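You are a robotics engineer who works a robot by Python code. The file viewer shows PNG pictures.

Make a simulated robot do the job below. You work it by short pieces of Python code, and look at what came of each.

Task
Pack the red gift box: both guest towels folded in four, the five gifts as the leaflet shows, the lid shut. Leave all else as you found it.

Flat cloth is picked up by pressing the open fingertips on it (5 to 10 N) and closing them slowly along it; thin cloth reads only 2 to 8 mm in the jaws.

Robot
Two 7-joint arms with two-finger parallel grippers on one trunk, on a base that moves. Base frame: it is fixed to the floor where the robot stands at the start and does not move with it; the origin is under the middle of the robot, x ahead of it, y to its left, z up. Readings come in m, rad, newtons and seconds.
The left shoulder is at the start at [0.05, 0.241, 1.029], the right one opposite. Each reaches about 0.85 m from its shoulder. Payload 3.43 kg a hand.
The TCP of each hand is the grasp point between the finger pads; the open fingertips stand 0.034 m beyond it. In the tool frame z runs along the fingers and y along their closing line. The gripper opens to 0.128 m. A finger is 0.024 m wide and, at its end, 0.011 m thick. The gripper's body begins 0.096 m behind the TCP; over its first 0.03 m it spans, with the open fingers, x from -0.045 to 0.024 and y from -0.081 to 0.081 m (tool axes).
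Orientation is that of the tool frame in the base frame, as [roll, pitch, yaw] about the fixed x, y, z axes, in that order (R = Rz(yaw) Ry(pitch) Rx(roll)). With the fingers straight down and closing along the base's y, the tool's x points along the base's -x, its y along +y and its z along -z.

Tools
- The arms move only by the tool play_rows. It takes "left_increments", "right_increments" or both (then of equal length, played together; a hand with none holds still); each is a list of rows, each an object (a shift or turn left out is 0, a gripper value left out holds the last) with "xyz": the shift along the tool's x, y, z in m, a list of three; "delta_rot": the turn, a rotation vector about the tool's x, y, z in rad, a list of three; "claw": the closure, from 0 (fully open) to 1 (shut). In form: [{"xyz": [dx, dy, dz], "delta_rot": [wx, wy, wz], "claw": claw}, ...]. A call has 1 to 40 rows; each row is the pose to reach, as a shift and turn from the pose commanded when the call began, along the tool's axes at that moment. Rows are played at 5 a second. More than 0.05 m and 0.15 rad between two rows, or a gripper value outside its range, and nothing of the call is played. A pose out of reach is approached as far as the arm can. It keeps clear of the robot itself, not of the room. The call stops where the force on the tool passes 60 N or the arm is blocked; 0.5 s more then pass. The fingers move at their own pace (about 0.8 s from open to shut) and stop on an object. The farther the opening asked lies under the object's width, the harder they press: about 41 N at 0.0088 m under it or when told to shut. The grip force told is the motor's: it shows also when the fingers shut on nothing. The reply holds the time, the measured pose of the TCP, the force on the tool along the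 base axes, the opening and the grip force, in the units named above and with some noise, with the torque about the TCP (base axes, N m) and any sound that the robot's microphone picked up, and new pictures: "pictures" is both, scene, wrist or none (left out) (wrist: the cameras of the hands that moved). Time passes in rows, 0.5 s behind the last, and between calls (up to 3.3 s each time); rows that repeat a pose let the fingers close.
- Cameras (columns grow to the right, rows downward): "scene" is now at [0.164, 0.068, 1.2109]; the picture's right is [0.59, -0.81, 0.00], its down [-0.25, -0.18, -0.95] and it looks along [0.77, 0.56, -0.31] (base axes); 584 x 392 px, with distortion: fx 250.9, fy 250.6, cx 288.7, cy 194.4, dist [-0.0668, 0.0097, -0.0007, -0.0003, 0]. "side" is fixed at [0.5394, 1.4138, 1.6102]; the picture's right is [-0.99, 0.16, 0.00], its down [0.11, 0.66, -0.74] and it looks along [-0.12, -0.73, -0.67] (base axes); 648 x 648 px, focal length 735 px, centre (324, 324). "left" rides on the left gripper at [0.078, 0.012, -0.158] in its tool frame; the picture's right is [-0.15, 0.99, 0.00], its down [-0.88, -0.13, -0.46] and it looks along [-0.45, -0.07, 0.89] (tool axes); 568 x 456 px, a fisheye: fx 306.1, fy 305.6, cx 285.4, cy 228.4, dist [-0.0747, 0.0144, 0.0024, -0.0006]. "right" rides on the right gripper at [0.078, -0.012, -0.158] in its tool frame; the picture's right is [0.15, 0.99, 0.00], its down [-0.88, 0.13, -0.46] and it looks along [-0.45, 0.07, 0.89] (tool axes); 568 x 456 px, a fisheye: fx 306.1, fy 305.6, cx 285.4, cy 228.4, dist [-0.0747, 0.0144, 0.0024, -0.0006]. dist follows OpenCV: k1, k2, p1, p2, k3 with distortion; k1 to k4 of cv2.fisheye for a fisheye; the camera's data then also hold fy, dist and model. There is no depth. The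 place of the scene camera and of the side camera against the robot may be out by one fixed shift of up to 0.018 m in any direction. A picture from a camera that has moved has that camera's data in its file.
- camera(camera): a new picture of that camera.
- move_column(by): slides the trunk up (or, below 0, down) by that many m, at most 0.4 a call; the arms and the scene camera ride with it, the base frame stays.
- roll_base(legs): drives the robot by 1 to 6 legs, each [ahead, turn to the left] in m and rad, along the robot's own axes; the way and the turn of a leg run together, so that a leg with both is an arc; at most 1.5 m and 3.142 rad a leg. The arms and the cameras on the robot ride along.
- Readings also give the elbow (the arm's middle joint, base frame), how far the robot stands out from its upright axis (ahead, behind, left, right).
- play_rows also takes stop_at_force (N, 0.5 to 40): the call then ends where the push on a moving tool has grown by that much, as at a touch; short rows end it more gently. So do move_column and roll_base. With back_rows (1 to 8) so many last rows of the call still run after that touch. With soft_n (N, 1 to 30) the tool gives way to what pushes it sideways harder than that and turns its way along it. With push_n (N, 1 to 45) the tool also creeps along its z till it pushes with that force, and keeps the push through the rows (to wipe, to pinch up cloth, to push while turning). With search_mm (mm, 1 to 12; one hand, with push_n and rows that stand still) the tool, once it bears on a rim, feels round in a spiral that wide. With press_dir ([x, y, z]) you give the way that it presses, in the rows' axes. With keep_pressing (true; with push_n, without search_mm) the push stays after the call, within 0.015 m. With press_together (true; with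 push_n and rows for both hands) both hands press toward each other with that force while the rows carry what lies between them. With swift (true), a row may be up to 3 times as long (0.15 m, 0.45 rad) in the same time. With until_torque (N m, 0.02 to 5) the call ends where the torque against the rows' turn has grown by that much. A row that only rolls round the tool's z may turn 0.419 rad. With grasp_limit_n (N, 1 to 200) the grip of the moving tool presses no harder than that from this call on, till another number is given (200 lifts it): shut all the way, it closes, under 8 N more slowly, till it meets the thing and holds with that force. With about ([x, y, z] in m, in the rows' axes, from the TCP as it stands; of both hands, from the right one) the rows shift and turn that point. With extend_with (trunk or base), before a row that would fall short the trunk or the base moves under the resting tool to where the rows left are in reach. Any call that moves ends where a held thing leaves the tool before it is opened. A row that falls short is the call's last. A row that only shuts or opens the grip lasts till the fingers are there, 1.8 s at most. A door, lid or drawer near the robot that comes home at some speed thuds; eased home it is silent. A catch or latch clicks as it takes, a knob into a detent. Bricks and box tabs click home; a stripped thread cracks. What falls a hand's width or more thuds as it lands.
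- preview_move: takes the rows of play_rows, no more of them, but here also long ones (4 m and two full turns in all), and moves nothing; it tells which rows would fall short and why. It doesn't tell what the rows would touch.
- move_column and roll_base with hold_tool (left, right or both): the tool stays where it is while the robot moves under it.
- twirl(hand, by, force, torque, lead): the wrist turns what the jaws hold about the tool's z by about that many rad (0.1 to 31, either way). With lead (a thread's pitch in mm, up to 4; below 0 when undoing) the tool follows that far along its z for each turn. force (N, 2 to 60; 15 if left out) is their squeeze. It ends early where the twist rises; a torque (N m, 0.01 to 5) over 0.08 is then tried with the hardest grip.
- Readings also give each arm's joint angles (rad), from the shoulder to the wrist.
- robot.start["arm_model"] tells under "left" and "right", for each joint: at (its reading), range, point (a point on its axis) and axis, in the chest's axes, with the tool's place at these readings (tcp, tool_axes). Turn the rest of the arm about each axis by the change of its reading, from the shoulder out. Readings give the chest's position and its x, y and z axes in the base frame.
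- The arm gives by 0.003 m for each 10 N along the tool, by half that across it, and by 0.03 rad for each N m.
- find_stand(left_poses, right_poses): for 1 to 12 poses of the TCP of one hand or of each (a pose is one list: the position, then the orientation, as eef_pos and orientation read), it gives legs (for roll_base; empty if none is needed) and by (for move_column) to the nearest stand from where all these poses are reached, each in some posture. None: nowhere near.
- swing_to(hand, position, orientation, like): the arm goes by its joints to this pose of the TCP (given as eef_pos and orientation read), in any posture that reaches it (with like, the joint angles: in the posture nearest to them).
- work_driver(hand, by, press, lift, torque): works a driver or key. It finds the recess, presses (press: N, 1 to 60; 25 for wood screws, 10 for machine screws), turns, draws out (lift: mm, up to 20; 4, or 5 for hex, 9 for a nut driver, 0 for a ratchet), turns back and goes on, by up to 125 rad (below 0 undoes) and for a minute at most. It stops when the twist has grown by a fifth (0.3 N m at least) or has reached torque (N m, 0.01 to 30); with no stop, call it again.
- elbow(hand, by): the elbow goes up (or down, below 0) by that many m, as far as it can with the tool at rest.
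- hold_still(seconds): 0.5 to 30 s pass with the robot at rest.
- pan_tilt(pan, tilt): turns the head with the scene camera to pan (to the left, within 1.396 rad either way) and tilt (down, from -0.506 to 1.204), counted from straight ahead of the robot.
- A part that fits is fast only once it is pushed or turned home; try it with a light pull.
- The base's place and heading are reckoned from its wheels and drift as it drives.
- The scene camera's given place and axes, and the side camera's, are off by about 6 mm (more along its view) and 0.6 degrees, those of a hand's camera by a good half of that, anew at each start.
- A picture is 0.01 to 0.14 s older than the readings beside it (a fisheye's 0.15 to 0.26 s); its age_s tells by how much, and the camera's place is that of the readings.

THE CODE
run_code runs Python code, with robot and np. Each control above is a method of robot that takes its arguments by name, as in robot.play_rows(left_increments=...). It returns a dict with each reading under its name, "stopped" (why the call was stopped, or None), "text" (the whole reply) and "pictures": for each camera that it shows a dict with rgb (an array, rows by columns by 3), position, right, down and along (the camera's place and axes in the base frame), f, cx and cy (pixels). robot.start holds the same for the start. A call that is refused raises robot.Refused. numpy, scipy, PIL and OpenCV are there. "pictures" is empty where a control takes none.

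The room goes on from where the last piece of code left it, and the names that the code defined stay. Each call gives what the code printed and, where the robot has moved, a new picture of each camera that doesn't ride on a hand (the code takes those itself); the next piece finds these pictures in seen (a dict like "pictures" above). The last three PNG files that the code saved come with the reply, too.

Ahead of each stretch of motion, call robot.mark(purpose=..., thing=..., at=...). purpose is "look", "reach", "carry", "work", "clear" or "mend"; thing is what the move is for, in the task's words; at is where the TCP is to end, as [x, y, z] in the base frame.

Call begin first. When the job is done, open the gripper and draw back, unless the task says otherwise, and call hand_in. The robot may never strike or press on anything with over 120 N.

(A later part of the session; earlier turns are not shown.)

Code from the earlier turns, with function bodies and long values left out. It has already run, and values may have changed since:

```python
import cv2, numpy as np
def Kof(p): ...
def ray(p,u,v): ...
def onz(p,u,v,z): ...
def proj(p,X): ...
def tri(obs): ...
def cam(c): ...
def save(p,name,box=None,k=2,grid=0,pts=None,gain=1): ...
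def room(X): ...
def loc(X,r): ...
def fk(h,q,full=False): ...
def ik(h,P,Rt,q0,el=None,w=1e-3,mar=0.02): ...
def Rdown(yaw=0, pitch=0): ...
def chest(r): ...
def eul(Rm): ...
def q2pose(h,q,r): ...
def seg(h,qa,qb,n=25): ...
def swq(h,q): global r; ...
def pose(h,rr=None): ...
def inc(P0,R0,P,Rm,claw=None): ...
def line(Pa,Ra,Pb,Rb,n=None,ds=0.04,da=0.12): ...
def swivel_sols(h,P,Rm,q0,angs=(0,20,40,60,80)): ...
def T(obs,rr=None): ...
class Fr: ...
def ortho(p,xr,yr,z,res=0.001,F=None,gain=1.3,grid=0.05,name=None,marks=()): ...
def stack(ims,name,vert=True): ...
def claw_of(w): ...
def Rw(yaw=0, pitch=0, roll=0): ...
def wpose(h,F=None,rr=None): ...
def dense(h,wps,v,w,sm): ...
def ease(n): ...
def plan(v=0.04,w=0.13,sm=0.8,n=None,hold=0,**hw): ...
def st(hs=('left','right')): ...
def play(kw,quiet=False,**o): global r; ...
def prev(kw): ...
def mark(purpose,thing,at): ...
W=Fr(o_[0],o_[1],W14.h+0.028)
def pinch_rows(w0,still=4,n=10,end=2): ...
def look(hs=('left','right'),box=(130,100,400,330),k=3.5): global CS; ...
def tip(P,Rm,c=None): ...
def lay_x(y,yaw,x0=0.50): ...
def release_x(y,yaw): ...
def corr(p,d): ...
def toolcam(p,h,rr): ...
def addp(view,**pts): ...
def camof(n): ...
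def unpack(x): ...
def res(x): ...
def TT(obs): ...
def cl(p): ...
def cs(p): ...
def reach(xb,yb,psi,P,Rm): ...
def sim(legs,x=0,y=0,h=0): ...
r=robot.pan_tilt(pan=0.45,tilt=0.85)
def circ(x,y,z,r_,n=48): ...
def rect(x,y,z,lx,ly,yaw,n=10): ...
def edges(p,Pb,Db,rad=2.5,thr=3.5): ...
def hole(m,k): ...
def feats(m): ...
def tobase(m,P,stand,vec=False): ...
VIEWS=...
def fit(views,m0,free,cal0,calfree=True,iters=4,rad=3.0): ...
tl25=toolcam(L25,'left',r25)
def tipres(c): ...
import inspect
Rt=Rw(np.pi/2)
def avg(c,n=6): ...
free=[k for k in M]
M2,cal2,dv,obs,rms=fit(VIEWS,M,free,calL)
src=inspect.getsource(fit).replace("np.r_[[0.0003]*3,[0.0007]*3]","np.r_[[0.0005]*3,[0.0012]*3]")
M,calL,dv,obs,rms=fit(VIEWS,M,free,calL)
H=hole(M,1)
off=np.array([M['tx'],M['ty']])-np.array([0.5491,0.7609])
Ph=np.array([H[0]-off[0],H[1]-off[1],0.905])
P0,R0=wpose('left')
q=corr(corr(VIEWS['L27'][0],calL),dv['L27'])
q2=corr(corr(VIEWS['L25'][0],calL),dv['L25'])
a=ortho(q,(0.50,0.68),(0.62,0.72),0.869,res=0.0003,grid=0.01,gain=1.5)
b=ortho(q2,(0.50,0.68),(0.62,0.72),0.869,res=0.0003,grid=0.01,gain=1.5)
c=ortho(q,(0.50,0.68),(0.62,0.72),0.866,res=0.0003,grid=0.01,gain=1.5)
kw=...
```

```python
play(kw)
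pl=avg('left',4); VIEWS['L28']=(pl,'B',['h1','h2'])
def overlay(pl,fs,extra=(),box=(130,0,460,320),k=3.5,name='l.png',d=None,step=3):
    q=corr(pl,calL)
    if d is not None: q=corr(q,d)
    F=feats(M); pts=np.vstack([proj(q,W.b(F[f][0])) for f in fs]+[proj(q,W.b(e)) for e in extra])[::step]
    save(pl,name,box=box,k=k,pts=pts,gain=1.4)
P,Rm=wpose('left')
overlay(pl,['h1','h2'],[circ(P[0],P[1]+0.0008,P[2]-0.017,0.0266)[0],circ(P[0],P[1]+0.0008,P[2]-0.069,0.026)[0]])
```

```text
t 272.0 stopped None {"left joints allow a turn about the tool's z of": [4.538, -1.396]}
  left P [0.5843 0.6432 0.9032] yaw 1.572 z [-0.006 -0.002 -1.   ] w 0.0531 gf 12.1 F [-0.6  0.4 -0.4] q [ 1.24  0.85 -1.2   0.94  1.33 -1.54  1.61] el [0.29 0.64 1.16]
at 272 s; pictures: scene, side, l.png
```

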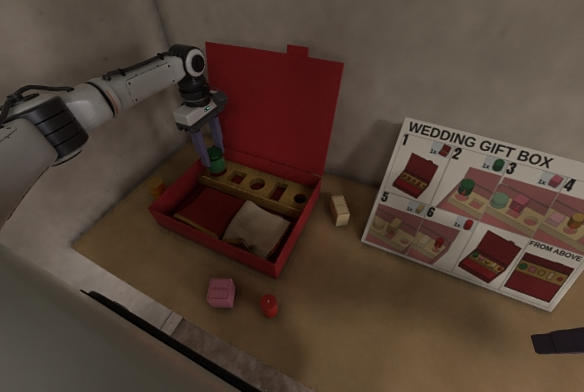

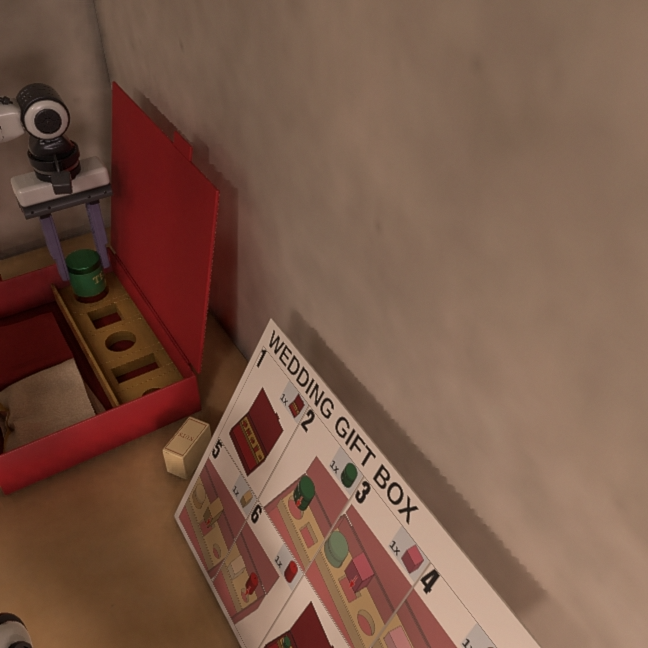

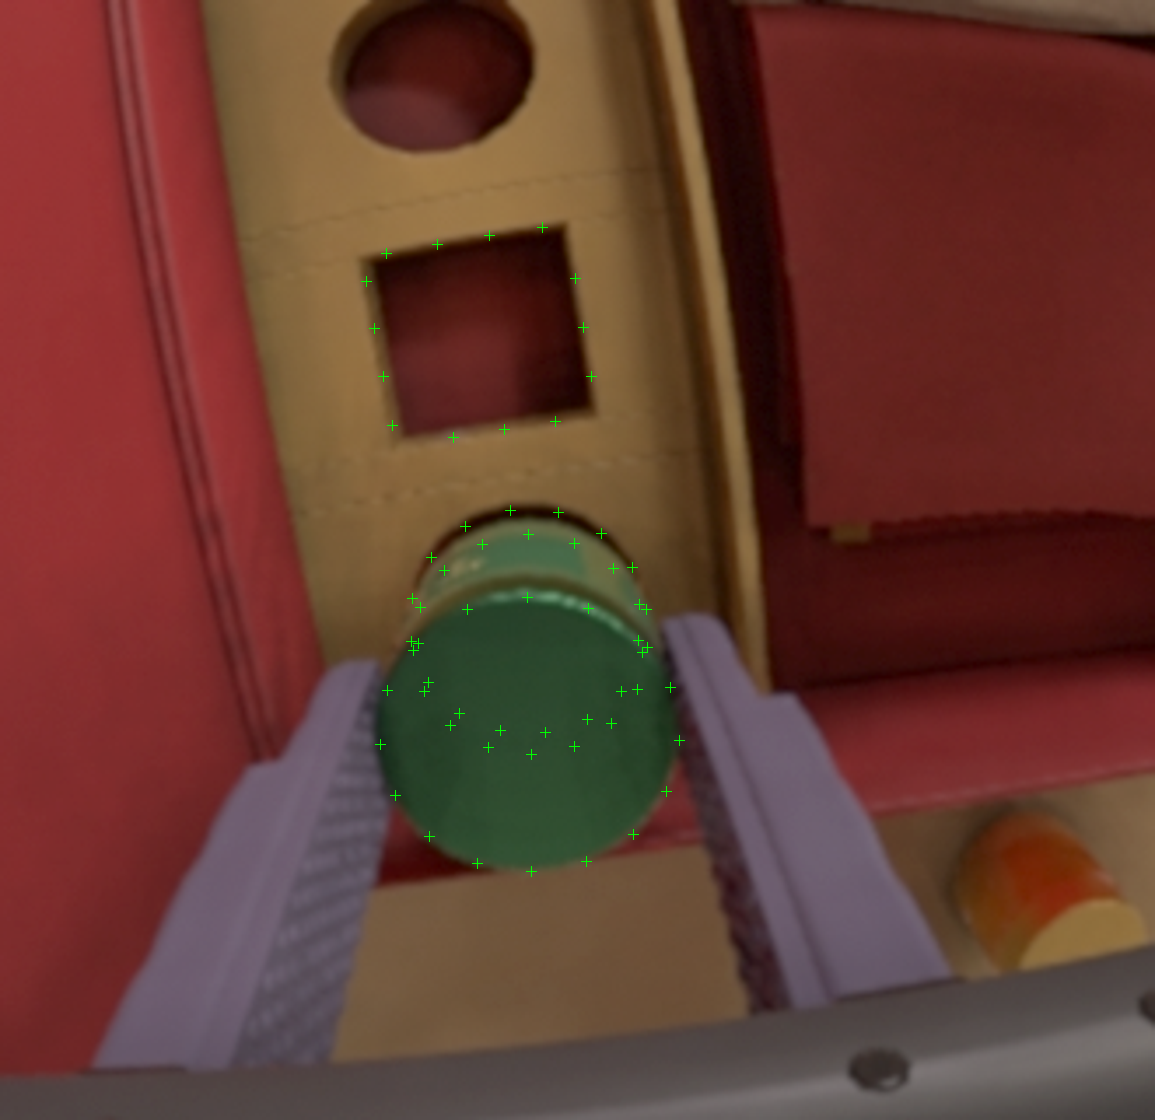

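```python
pd=avg('side',10); save(pd,'d.png',box=(40,225,150,345),k=9,gain=1.5)
save(pl,'l.png',box=(220,120,340,260),k=8,gain=1.5)
ps=avg('scene',10); save(ps,'s.png',box=(190,130,250,195),k=14,gain=1.7)
```

```text
at 272 s; pictures: d.png, l.png, s.png
```

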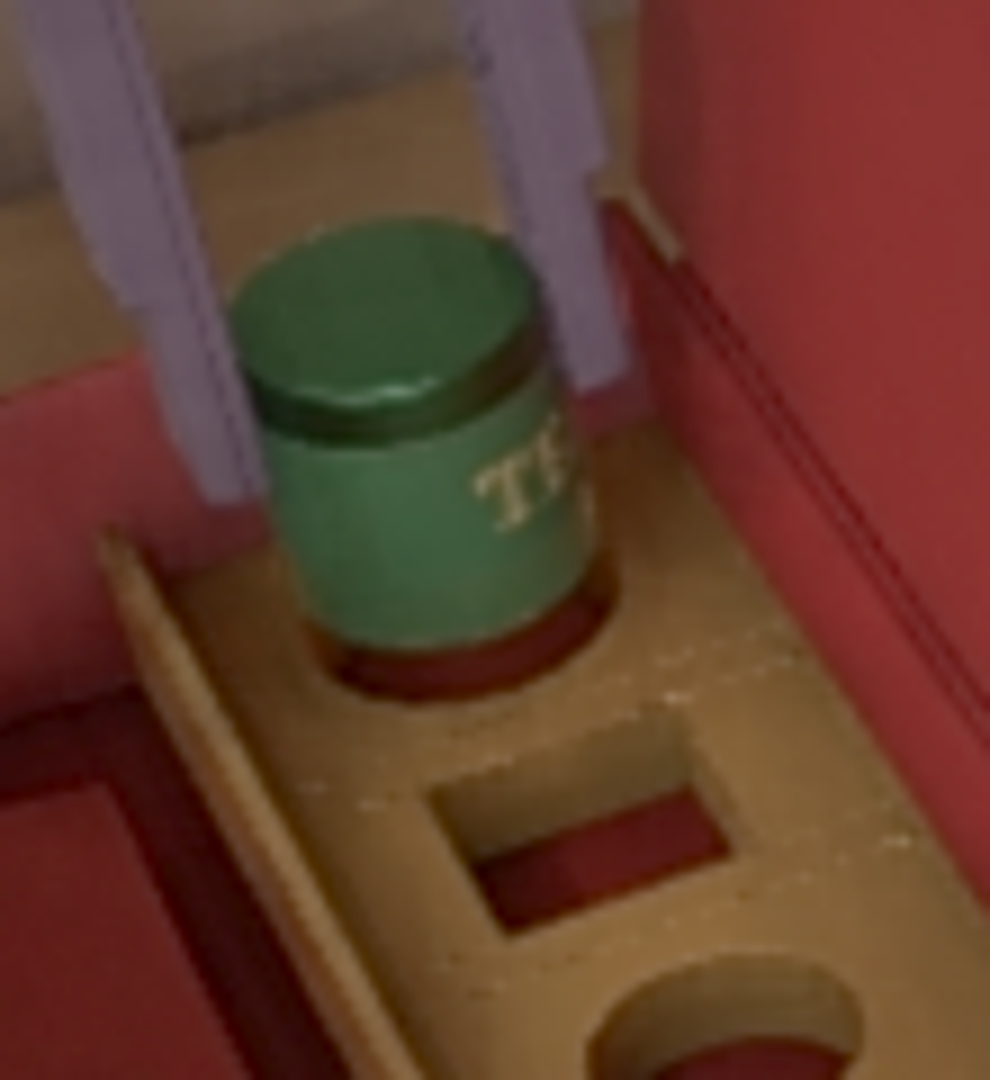

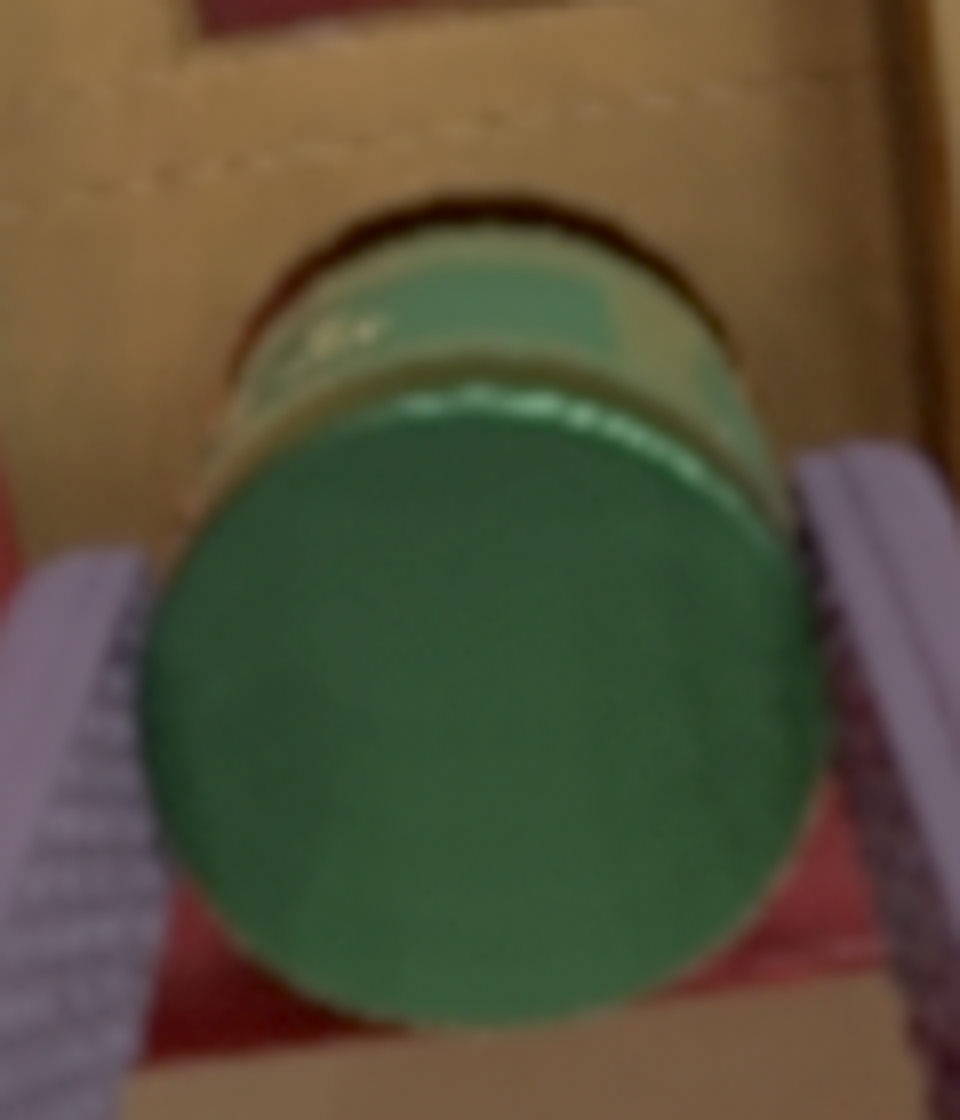

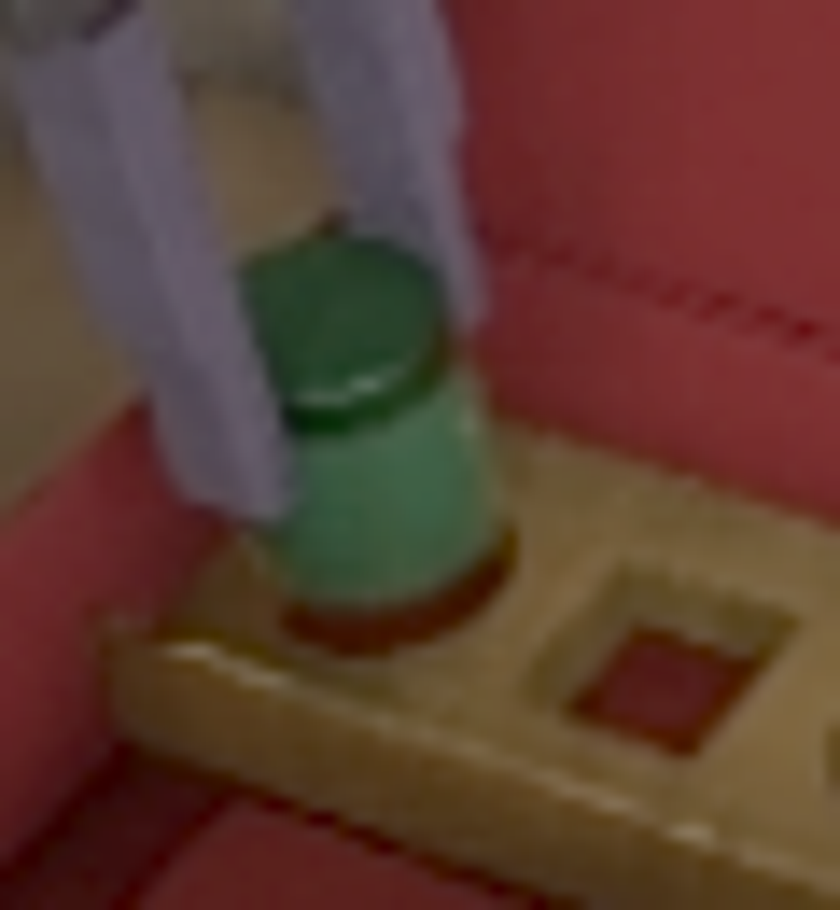

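```python
def rel(ds,Rm,h='left',claw=None):
    rows=[]
    for d in ds:
        row={'xyz':(Rm.T@np.array(d,float)).tolist()}
        if claw is not None: row['claw']=claw
        rows.append(row)
    return {h+'_increments':rows}
kw=rel([(0,0.0012,-0.005),(0,0.0012,-0.012),(0,0.0012,-0.02),(0,0.0012,-0.027),(0,0.0012,-0.032),(0,0.0012,-0.035),(0,0.0012,-0.037)],Rt)
play(kw,stop_at_force=3)
pl=avg('left',3); save(pl,'l.png',box=(160,60,400,300),k=4,gain=1.5)
pd=avg('side',6); save(pd,'d.png',box=(40,225,150,345),k=8,gain=1.5)
```

```text
t 274.1 stopped stopped in row 7 (left hand): the force on the tool changed by as much as was asked; the commanded pose now lies on the row's line, as far along as the tool got {"left joints allow a turn about the tool's z of": [4.538, -1.396], 'stopped in row 7 (left hand)': "the force on the tool changed by as much as was asked; the commanded pose now lies on the row's line, as far along as the tool got"}
  left P [0.5831 0.644  0.8721] yaw 1.572 z [-0.005 -0.002 -1.   ] w 0.0531 gf 11.9 F [-1.4  0.4 -0.4] q [ 1.18  0.83 -1.19  0.9   1.32 -1.48  1.59] el [0.29 0.63 1.14]
at 274 s; pictures: scene, side, l.png, d.png
```

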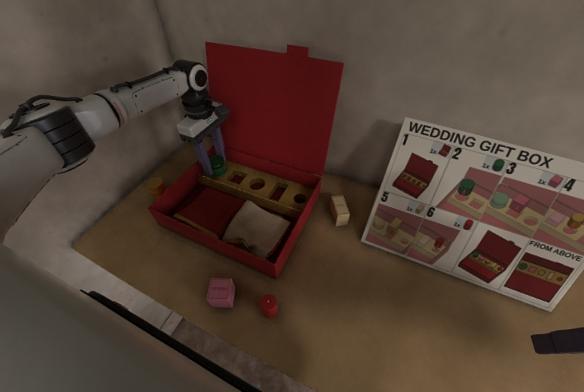

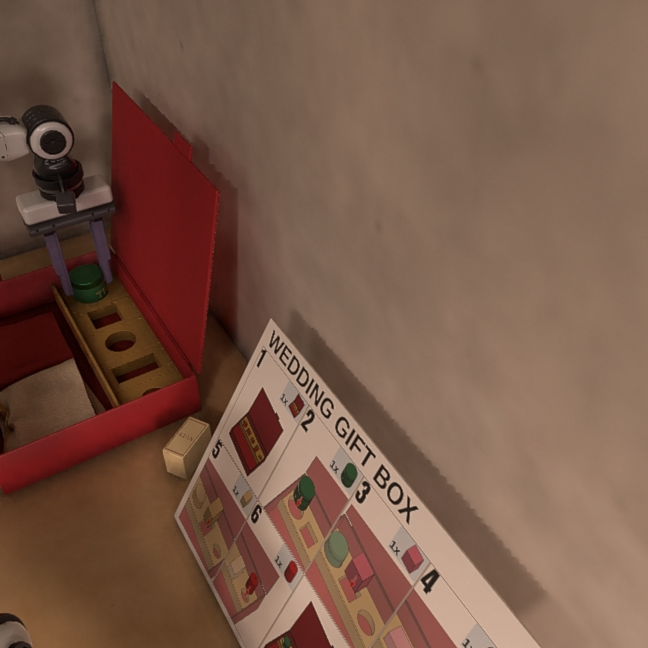

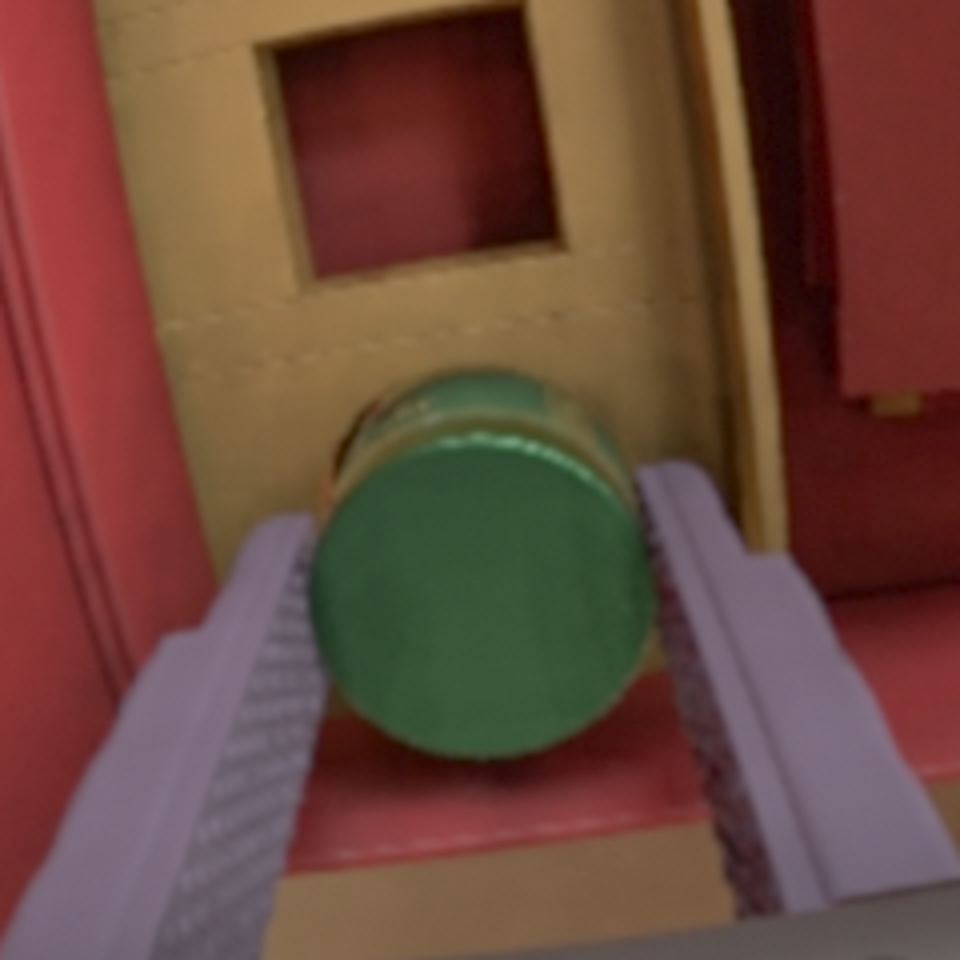

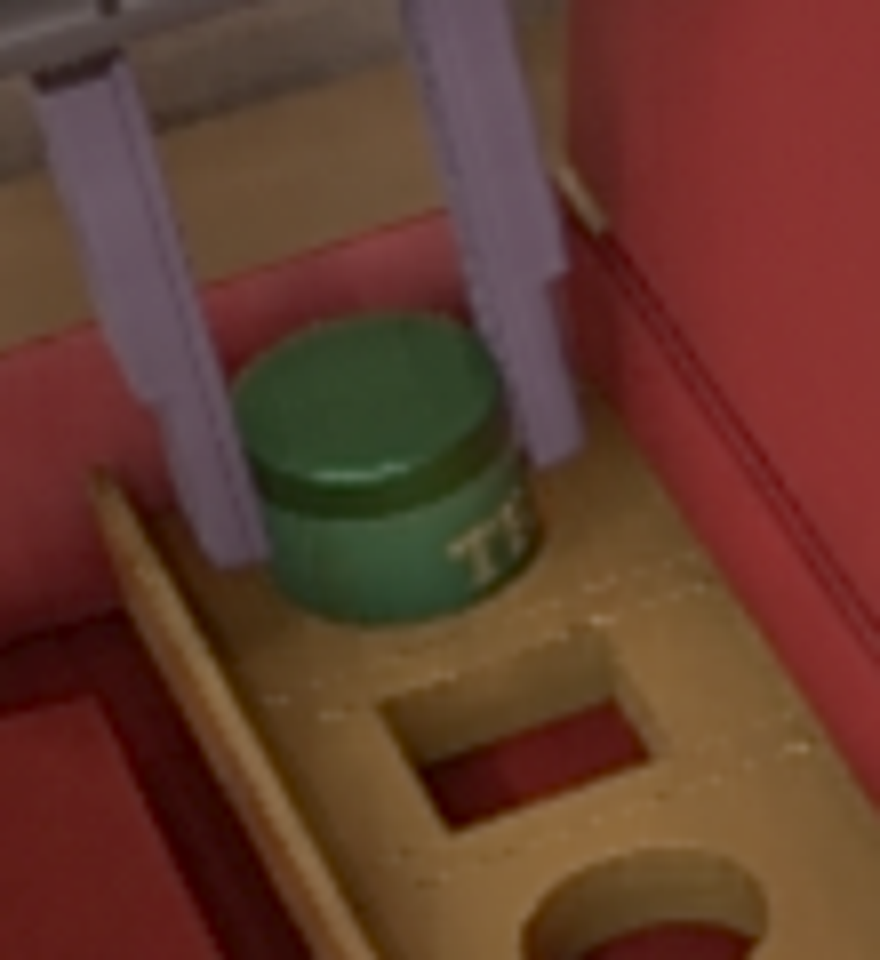

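```python
print([j['range'] for j in robot.start['arm_model']['left']['joints']] if 'joints' in robot.start['arm_model']['left'] else robot.start['arm_model']['left'])
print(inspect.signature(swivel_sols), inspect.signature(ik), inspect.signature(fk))
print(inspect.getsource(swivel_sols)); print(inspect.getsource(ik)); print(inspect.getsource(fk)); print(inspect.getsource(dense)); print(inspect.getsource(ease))
for yaw in [2.01,0.44,-1.13]:
    Rp=Rw(yaw)
    kw=plan(v=0.04,left=[(np.array([0.583,0.644,0.93]),Rt,None),(np.array([0.29,0.42,0.95]),Rp,None),(np.array([0.283,0.412,0.862]),Rp,None)])
    print(yaw); prev(kw)
```

```text
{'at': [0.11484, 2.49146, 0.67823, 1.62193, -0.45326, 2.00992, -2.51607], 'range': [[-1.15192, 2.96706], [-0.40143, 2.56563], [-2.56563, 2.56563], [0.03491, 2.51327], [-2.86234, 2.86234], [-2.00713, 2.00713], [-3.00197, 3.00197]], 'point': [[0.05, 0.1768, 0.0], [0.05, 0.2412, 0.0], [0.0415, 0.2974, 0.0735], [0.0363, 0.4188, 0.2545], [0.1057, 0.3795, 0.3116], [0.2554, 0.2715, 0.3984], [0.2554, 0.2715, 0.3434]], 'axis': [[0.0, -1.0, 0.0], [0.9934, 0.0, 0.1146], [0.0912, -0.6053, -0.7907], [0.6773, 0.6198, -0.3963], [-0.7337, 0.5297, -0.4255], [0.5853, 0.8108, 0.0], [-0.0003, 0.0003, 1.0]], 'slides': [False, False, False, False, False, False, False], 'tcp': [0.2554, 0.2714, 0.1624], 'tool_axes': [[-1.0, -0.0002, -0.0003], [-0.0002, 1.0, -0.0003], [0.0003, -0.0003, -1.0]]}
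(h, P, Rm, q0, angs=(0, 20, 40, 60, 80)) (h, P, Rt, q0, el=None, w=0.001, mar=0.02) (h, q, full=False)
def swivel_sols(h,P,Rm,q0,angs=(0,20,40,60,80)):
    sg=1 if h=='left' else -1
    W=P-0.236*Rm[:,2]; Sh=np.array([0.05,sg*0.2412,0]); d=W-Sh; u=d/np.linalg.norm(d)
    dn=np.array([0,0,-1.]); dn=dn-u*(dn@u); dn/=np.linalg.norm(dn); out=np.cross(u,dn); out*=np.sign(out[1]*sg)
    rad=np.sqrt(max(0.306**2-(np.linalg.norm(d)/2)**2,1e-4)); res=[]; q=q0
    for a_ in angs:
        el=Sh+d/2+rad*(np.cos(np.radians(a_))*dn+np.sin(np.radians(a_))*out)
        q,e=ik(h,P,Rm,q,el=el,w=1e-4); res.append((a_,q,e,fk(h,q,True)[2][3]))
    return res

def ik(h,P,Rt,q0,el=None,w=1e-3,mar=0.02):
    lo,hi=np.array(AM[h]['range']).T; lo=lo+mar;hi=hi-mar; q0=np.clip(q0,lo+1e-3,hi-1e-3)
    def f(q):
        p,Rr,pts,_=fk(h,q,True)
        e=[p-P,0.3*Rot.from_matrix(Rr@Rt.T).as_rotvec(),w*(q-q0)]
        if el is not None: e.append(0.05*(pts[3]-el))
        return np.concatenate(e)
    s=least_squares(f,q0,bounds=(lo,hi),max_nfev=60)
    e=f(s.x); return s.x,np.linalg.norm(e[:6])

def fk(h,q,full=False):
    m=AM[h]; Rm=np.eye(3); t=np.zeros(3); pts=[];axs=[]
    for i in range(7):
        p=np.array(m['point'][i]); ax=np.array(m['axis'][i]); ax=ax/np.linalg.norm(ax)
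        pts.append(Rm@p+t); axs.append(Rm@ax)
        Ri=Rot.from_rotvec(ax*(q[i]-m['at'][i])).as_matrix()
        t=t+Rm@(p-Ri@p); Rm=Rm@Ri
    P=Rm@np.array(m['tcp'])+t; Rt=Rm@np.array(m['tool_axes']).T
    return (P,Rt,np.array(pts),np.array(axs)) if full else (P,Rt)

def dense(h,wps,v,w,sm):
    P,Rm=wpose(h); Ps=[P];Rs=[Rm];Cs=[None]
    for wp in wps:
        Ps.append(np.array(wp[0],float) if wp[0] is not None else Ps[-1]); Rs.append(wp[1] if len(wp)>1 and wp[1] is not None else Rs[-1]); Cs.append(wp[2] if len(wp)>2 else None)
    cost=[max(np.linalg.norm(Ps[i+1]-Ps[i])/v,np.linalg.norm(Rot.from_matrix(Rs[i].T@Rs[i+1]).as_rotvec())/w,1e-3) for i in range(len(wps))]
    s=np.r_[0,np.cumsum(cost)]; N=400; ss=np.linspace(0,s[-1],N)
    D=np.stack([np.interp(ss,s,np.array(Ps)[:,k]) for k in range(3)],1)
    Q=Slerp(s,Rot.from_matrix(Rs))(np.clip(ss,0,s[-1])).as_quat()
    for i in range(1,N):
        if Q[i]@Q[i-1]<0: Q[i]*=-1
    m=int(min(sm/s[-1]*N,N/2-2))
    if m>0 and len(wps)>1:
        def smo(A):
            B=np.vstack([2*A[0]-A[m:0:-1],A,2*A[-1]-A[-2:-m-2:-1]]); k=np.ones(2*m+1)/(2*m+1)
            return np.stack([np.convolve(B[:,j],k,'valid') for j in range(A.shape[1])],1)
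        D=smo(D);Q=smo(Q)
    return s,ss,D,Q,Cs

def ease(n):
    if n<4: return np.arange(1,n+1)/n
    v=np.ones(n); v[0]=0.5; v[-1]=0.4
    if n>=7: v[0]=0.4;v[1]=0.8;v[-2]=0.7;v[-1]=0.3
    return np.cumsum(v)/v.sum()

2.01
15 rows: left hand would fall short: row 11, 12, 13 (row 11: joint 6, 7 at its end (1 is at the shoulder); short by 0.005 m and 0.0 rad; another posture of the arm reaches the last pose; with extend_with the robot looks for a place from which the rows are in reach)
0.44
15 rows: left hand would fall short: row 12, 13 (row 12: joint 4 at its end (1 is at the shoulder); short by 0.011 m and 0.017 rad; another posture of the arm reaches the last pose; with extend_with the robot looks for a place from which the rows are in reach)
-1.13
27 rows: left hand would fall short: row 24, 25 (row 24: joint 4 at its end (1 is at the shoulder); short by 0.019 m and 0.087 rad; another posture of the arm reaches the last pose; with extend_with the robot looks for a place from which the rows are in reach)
at 274 s; pictures: scene, side
```

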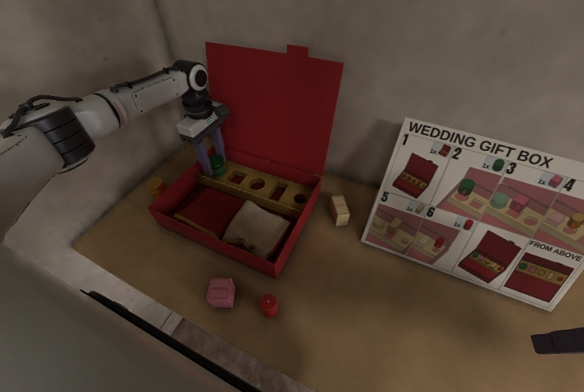

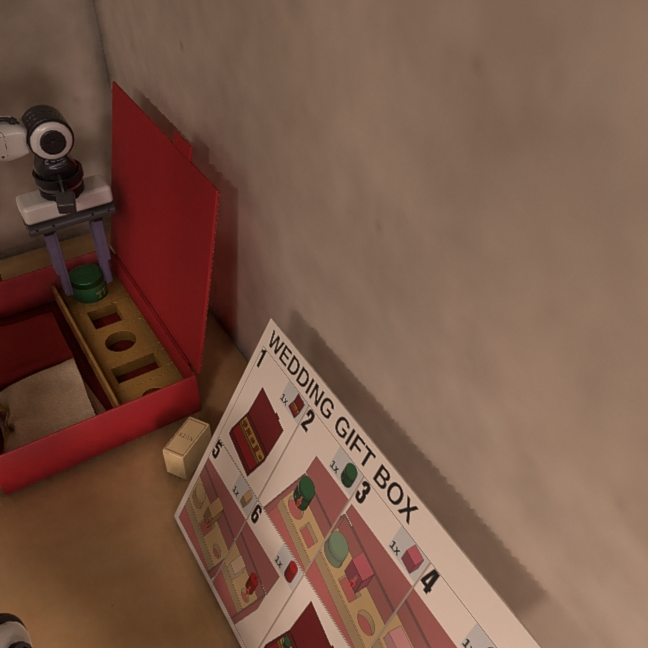

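```python
for yaw,yp in [(2.009,np.pi/2+0.011),(0.438,0.011)]:
    Rp=Rw(yaw); Rm_=Rw(0.25*np.pi/2+0.75*yaw); Rq=Rw(yp)
    wps=[(np.array([0.583,0.644,0.925]),Rt,None),(np.array([0.56,0.62,0.935]),Rt,None),(np.array([0.36,0.47,0.928]),Rm_,None),(np.array([0.295,0.42,0.915]),Rp,None),(np.array([0.283,0.412,0.895]),Rp,None),(np.array([0.283,0.412,0.862]),Rp,None)]
    kw=plan(v=0.04,left=wps); print(yaw); prev(kw)
    wps+=[(np.array([0.29,0.416,0.905]),Rp,None),(np.array([0.32,0.435,0.945]),Rp,None),(np.array([0.55,0.56,0.95]),Rq,None),(np.array([0.585,0.573,0.92]),Rq,None),(np.array([0.585,0.573,0.865]),Rq,None)]
    kw=plan(v=0.045,w=0.14,left=wps,sm=0.3); prev(kw)
```

```text
2.009
14 rows: every row is in reach
23 rows: left hand would fall short: row 13 (row 13: joint 4, 6, 7 at its end (1 is at the shoulder); short by 0.022 m and 0.0 rad; another posture of the arm reaches the last pose; with extend_with the robot looks for a place from which the rows are in reach)
0.438
15 rows: every row is in reach
24 rows: every row is in reach
at 274 s; pictures: scene, side
```

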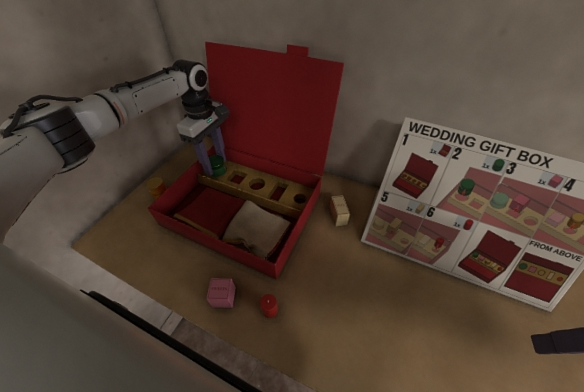

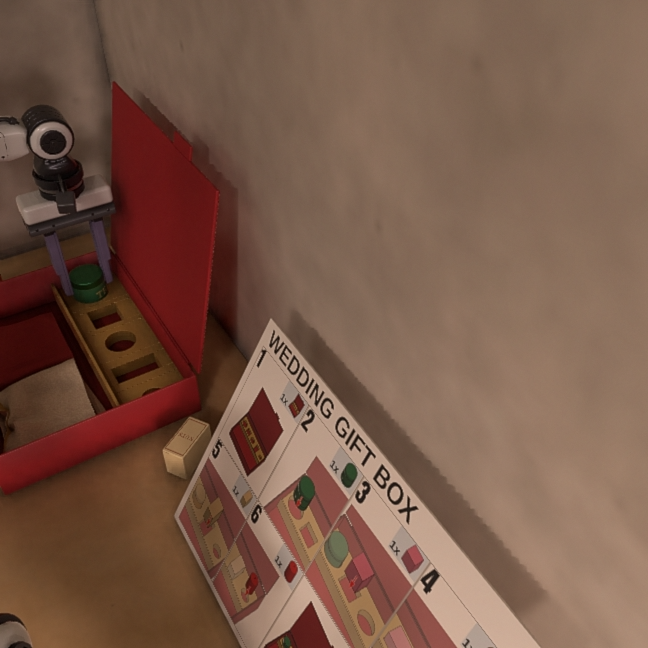

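```python
mark('clear','green tin',[0.583,0.644,0.925])
c1=claw_of(0.061)
kw=rel([(0,0,0),(0,0,0),(0,0,0),(0,0,0.008),(0,0,0.028),(-0.003,-0.002,0.053)],Rt,claw=c1)
play(kw)
pl=avg('left',3); save(pl,'l0.png',box=(160,60,400,300),k=3,gain=1.5)
Rp=Rw(M['pyaw']); Pp=np.array([M['px'],M['py'],0.861]); c2=claw_of(0.066)
mark('reach','pink sweets box',Pp)
kw=plan(v=0.04,left=[(np.array([0.555,0.615,0.938]),Rw(1.45),c2),(np.array([0.36,0.465,0.93]),Rw(0.6),None),(np.array([0.292,0.418,0.918]),Rp,None),(Pp+[0,0,0.03],Rp,None),(Pp,Rp,None)])
P0,R0=wpose('left')
for row in kw['left_increments']: print((P0+R0@row['xyz']).round(4))
t=prev(kw)
if 'every' in t and r['left_gripper_width']>0.058:
    play(kw)
    pl=avg('left',4); VIEWS['L29']=(pl,'B',['pink'])
    overlay(pl,['pink'],box=(150,60,450,320))
```

```text
t 276.2 stopped None {"left joints allow a turn about the tool's z of": [4.538, -1.396]}
  left P [0.5813 0.6427 0.9263] yaw 1.572 z [-0.005 -0.002 -1.   ] w 0.0613 gf 0.1 F [ 0.6 -0.5 -0.3] q [ 1.25  0.88 -1.16  0.99  1.32 -1.6   1.64] el [0.28 0.64 1.16]
[0.5708 0.6317 0.9308]
[0.5489 0.6112 0.9363]
[0.5198 0.5879 0.9366]
[0.4902 0.5652 0.9353]
[0.4606 0.5424 0.9341]
[0.4311 0.5197 0.9329]
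[0.4015 0.497  0.9317]
[0.3719 0.4742 0.9303]
[0.3408 0.4518 0.9266]
[0.3091 0.4298 0.9201]
[0.2879 0.4155 0.8988]
[0.2836 0.4128 0.8728]
[0.2832 0.4126 0.861 ]
13 rows: every row is in reach
t 279.3 stopped None {"left joints allow a turn about the tool's z of": [4.887, -1.396]}
  left P [0.2832 0.4132 0.8592] yaw 0.433 z [ 0.002  0.    -1.   ] w 0.0659 gf 0.2 F [-0.5  0.6  0.2] q [ 0.85  1.18 -1.4   2.47  1.02 -1.48  1.72] el [0.18 0.7  1.13]
at 279 s; pictures: scene, side, l0.png, l.png
```

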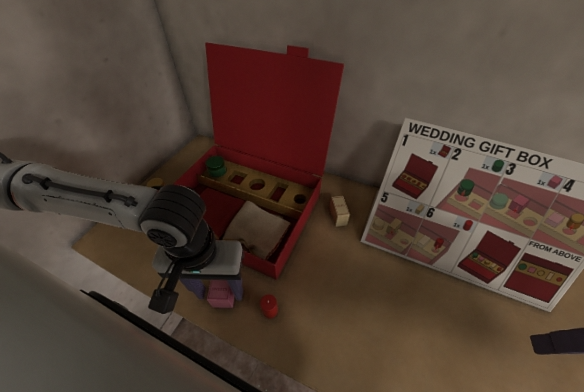

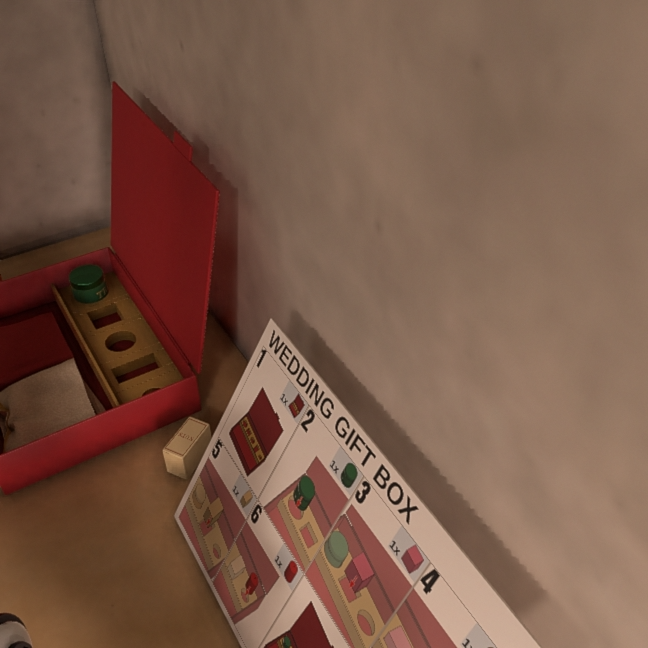

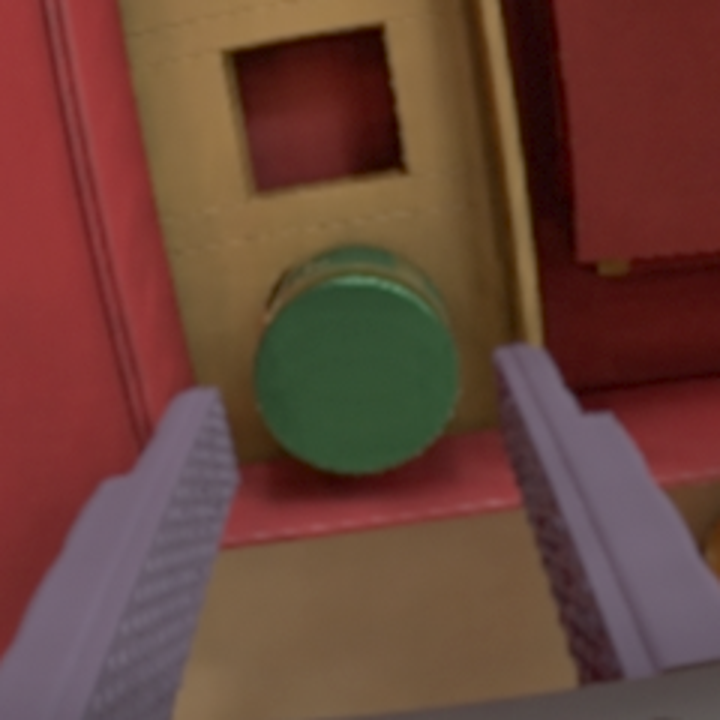

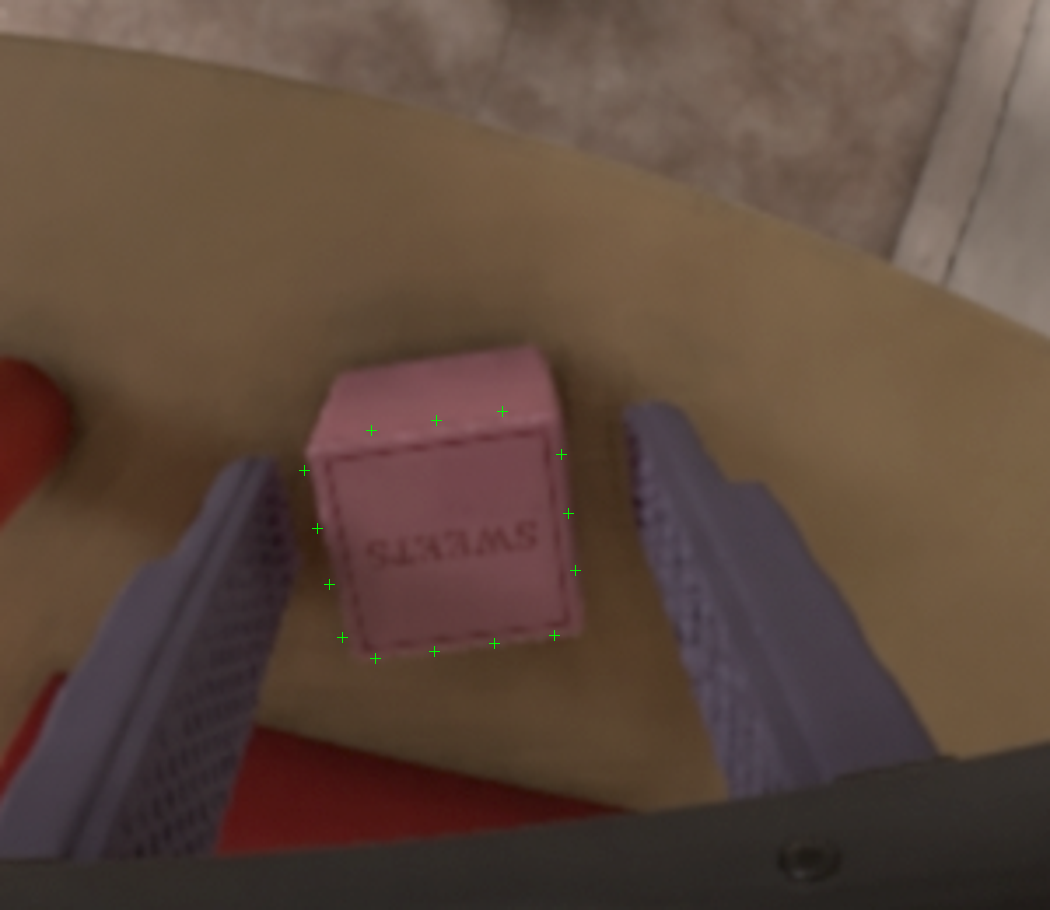

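```python
play(dict(left_increments=[{'claw':1.0}]),grasp_limit_n=15)
pl=avg('left',6); PK=pl; PKpose=wpose('left')
save(pl,'l.png',box=(220,140,340,270),k=8,gain=1.4,grid=10)
```

```text
t 282.0 stopped None {'left_mean force': [-0.11, 0.08, -0.07], 'right_mean force': [0.07, 0.02, 0.02], "left joints allow a turn about the tool's z of": [4.887, -1.396]}
  left P [0.2831 0.4133 0.8591] yaw 0.433 z [ 0.001 -0.    -1.   ] w 0.043 gf 12.5 F [-0.6 -0.4  0.2] q [ 0.85  1.18 -1.4   2.47  1.02 -1.48  1.72] el [0.18 0.7  1.14]
at 282 s; pictures: scene, side, l.png
```

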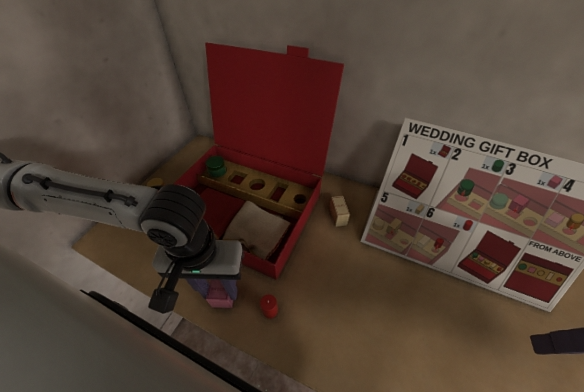

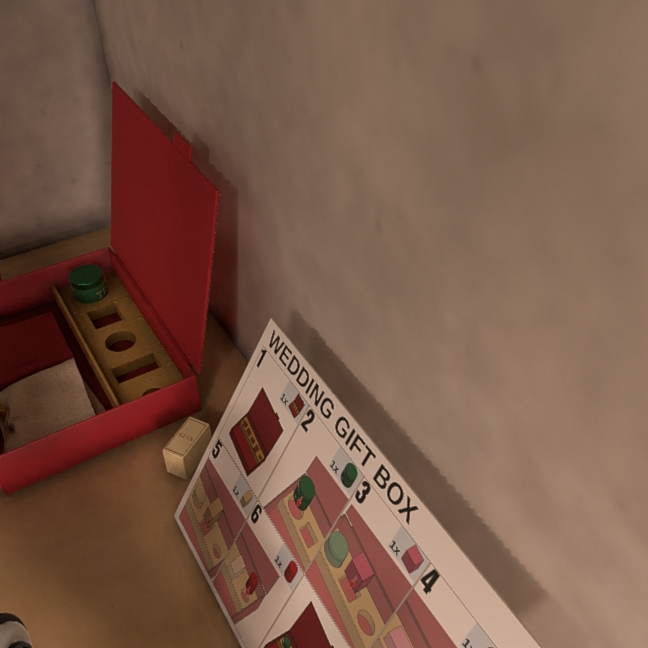

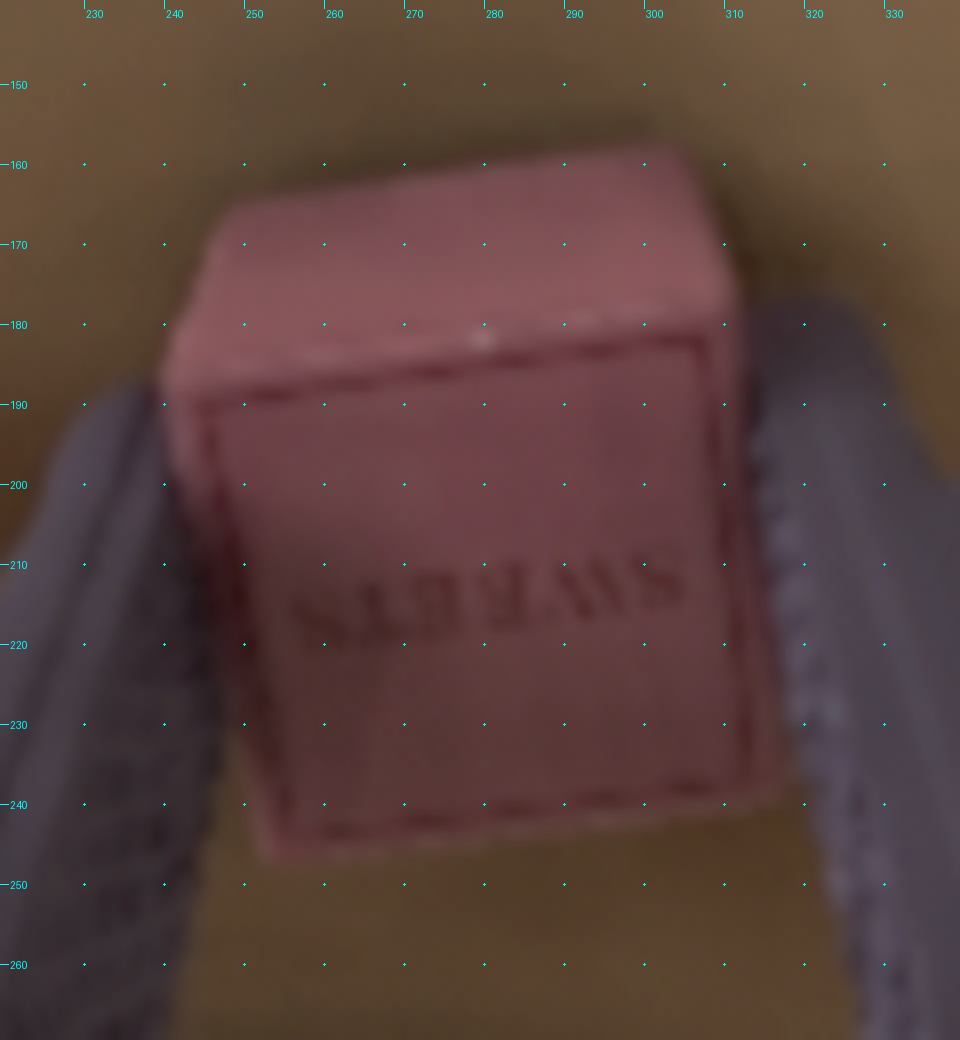

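```python
TL=corr(tl25,calL)
print(TL['position'],TL['along'])
def tz(u,v,z): return onz(TL,u,v,z)
for z in [0.011,0.013,0.015,0.017]:
    X=np.array([tz(u,v,z) for u,v in [(245,190),(307.5,182.3),(313,237.8),(255.5,243.6)]])
    print(z,X.mean(0).round(4),np.linalg.norm(np.diff(np.vstack([X,X[:1]]),axis=0),axis=1).round(4),'far edge',tz(285,243.8,z).round(4))
print('bottom',[tz(u,v,0.0591).round(4) for u,v in [(250,164.8),(275,160.7),(300,157.4)]])
print('near corners',[tz(u,v,0.017).round(4) for u,v in [(239.3,186),(312.5,179)]])
```

```text
[ 0.0725  0.012  -0.1575] [-0.4504 -0.0557  0.8911]
0.011 [-0.0028 -0.0003  0.011 ] [0.0368 0.037  0.0366 0.0365] far edge [-0.0235 -0.0003  0.011 ]
0.013 [-0.0037 -0.0005  0.013 ] [0.0373 0.0375 0.0371 0.037 ] far edge [-0.0246 -0.0004  0.013 ]
0.015 [-0.0046 -0.0006  0.015 ] [0.0377 0.0379 0.0375 0.0374] far edge [-0.0258 -0.0006  0.015 ]
0.017 [-0.0055 -0.0007  0.017 ] [0.0381 0.0383 0.038  0.0378] far edge [-0.0269 -0.0007  0.017 ]
bottom [array([ 0.0186, -0.02  ,  0.0591]), array([ 0.0189, -0.0014,  0.0591]), array([0.0189, 0.0169, 0.0591])]
near corners [array([ 0.0169, -0.0226,  0.017 ]), array([0.015 , 0.0218, 0.017 ])]
at 282 s; pictures: none, as the robot has not moved
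```

```python
H=hole(M,2); Rq=Rw(0.010); offT=np.array([-0.0026,-0.0003,0])
Ph=np.r_[(H-Rq@offT)[:2],0.893]; print(H,Ph)
mark('carry','pink sweets box',[Ph[0],Ph[1],0.862])
kw=plan(v=0.038,sm=0.7,left=[(np.array([0.287,0.415,0.90]),Rp,None),(np.array([0.315,0.432,0.948]),Rp,None),(np.array([0.42,0.495,0.952]),Rw(0.25),None),(np.array([0.555,0.563,0.945]),Rq,None),(Ph+[-0.002,-0.001,0.03],Rq,None),(Ph,Rq,None)])
P0,R0=wpose('left')
for row in kw['left_increments']: print((P0+R0@row['xyz']).round(4))
t=prev(kw)
if 'every' in t:
    play(kw)
    pl=avg('left',5); VIEWS['L30']=(pl,'B',['h2','h3','h4'])
    overlay(pl,['h2','h3','h4'],box=(60,60,400,320),k=3.2)
    pd=avg('side',8); save(pd,'d.png',box=(50,245,170,375),k=8,gain=1.5)
```

```text
[0.5853 0.5733 0.8192] [0.5827 0.5735 0.893 ]
[0.2845 0.4139 0.8734]
[0.2902 0.417  0.9007]
[0.3054 0.4262 0.931 ]
[0.3289 0.4403 0.9476]
[0.3593 0.4586 0.9497]
[0.3901 0.477  0.9509]
[0.4211 0.495  0.9515]
[0.4529 0.5116 0.9503]
[0.485  0.5277 0.9486]
[0.517  0.5439 0.947 ]
[0.5485 0.5593 0.9431]
[0.5737 0.57   0.9251]
[0.5816 0.5731 0.9035]
[0.5827 0.5735 0.893 ]
14 rows: every row is in reach
t 285.2 stopped None {"left joints allow a turn about the tool's z of": [3.316, -2.793]}
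  left P [0.5806 0.5746 0.8936] yaw 0.015 z [-0.001  0.001 -1.   ] w 0.043 gf 12.1 F [ 0.6 -0.4 -0.6] q [ 1.19  0.83 -1.2   1.14  1.3  -1.54  0.27] el [0.29 0.63 1.15]
at 285 s; pictures: scene, side, l.png, d.png
```

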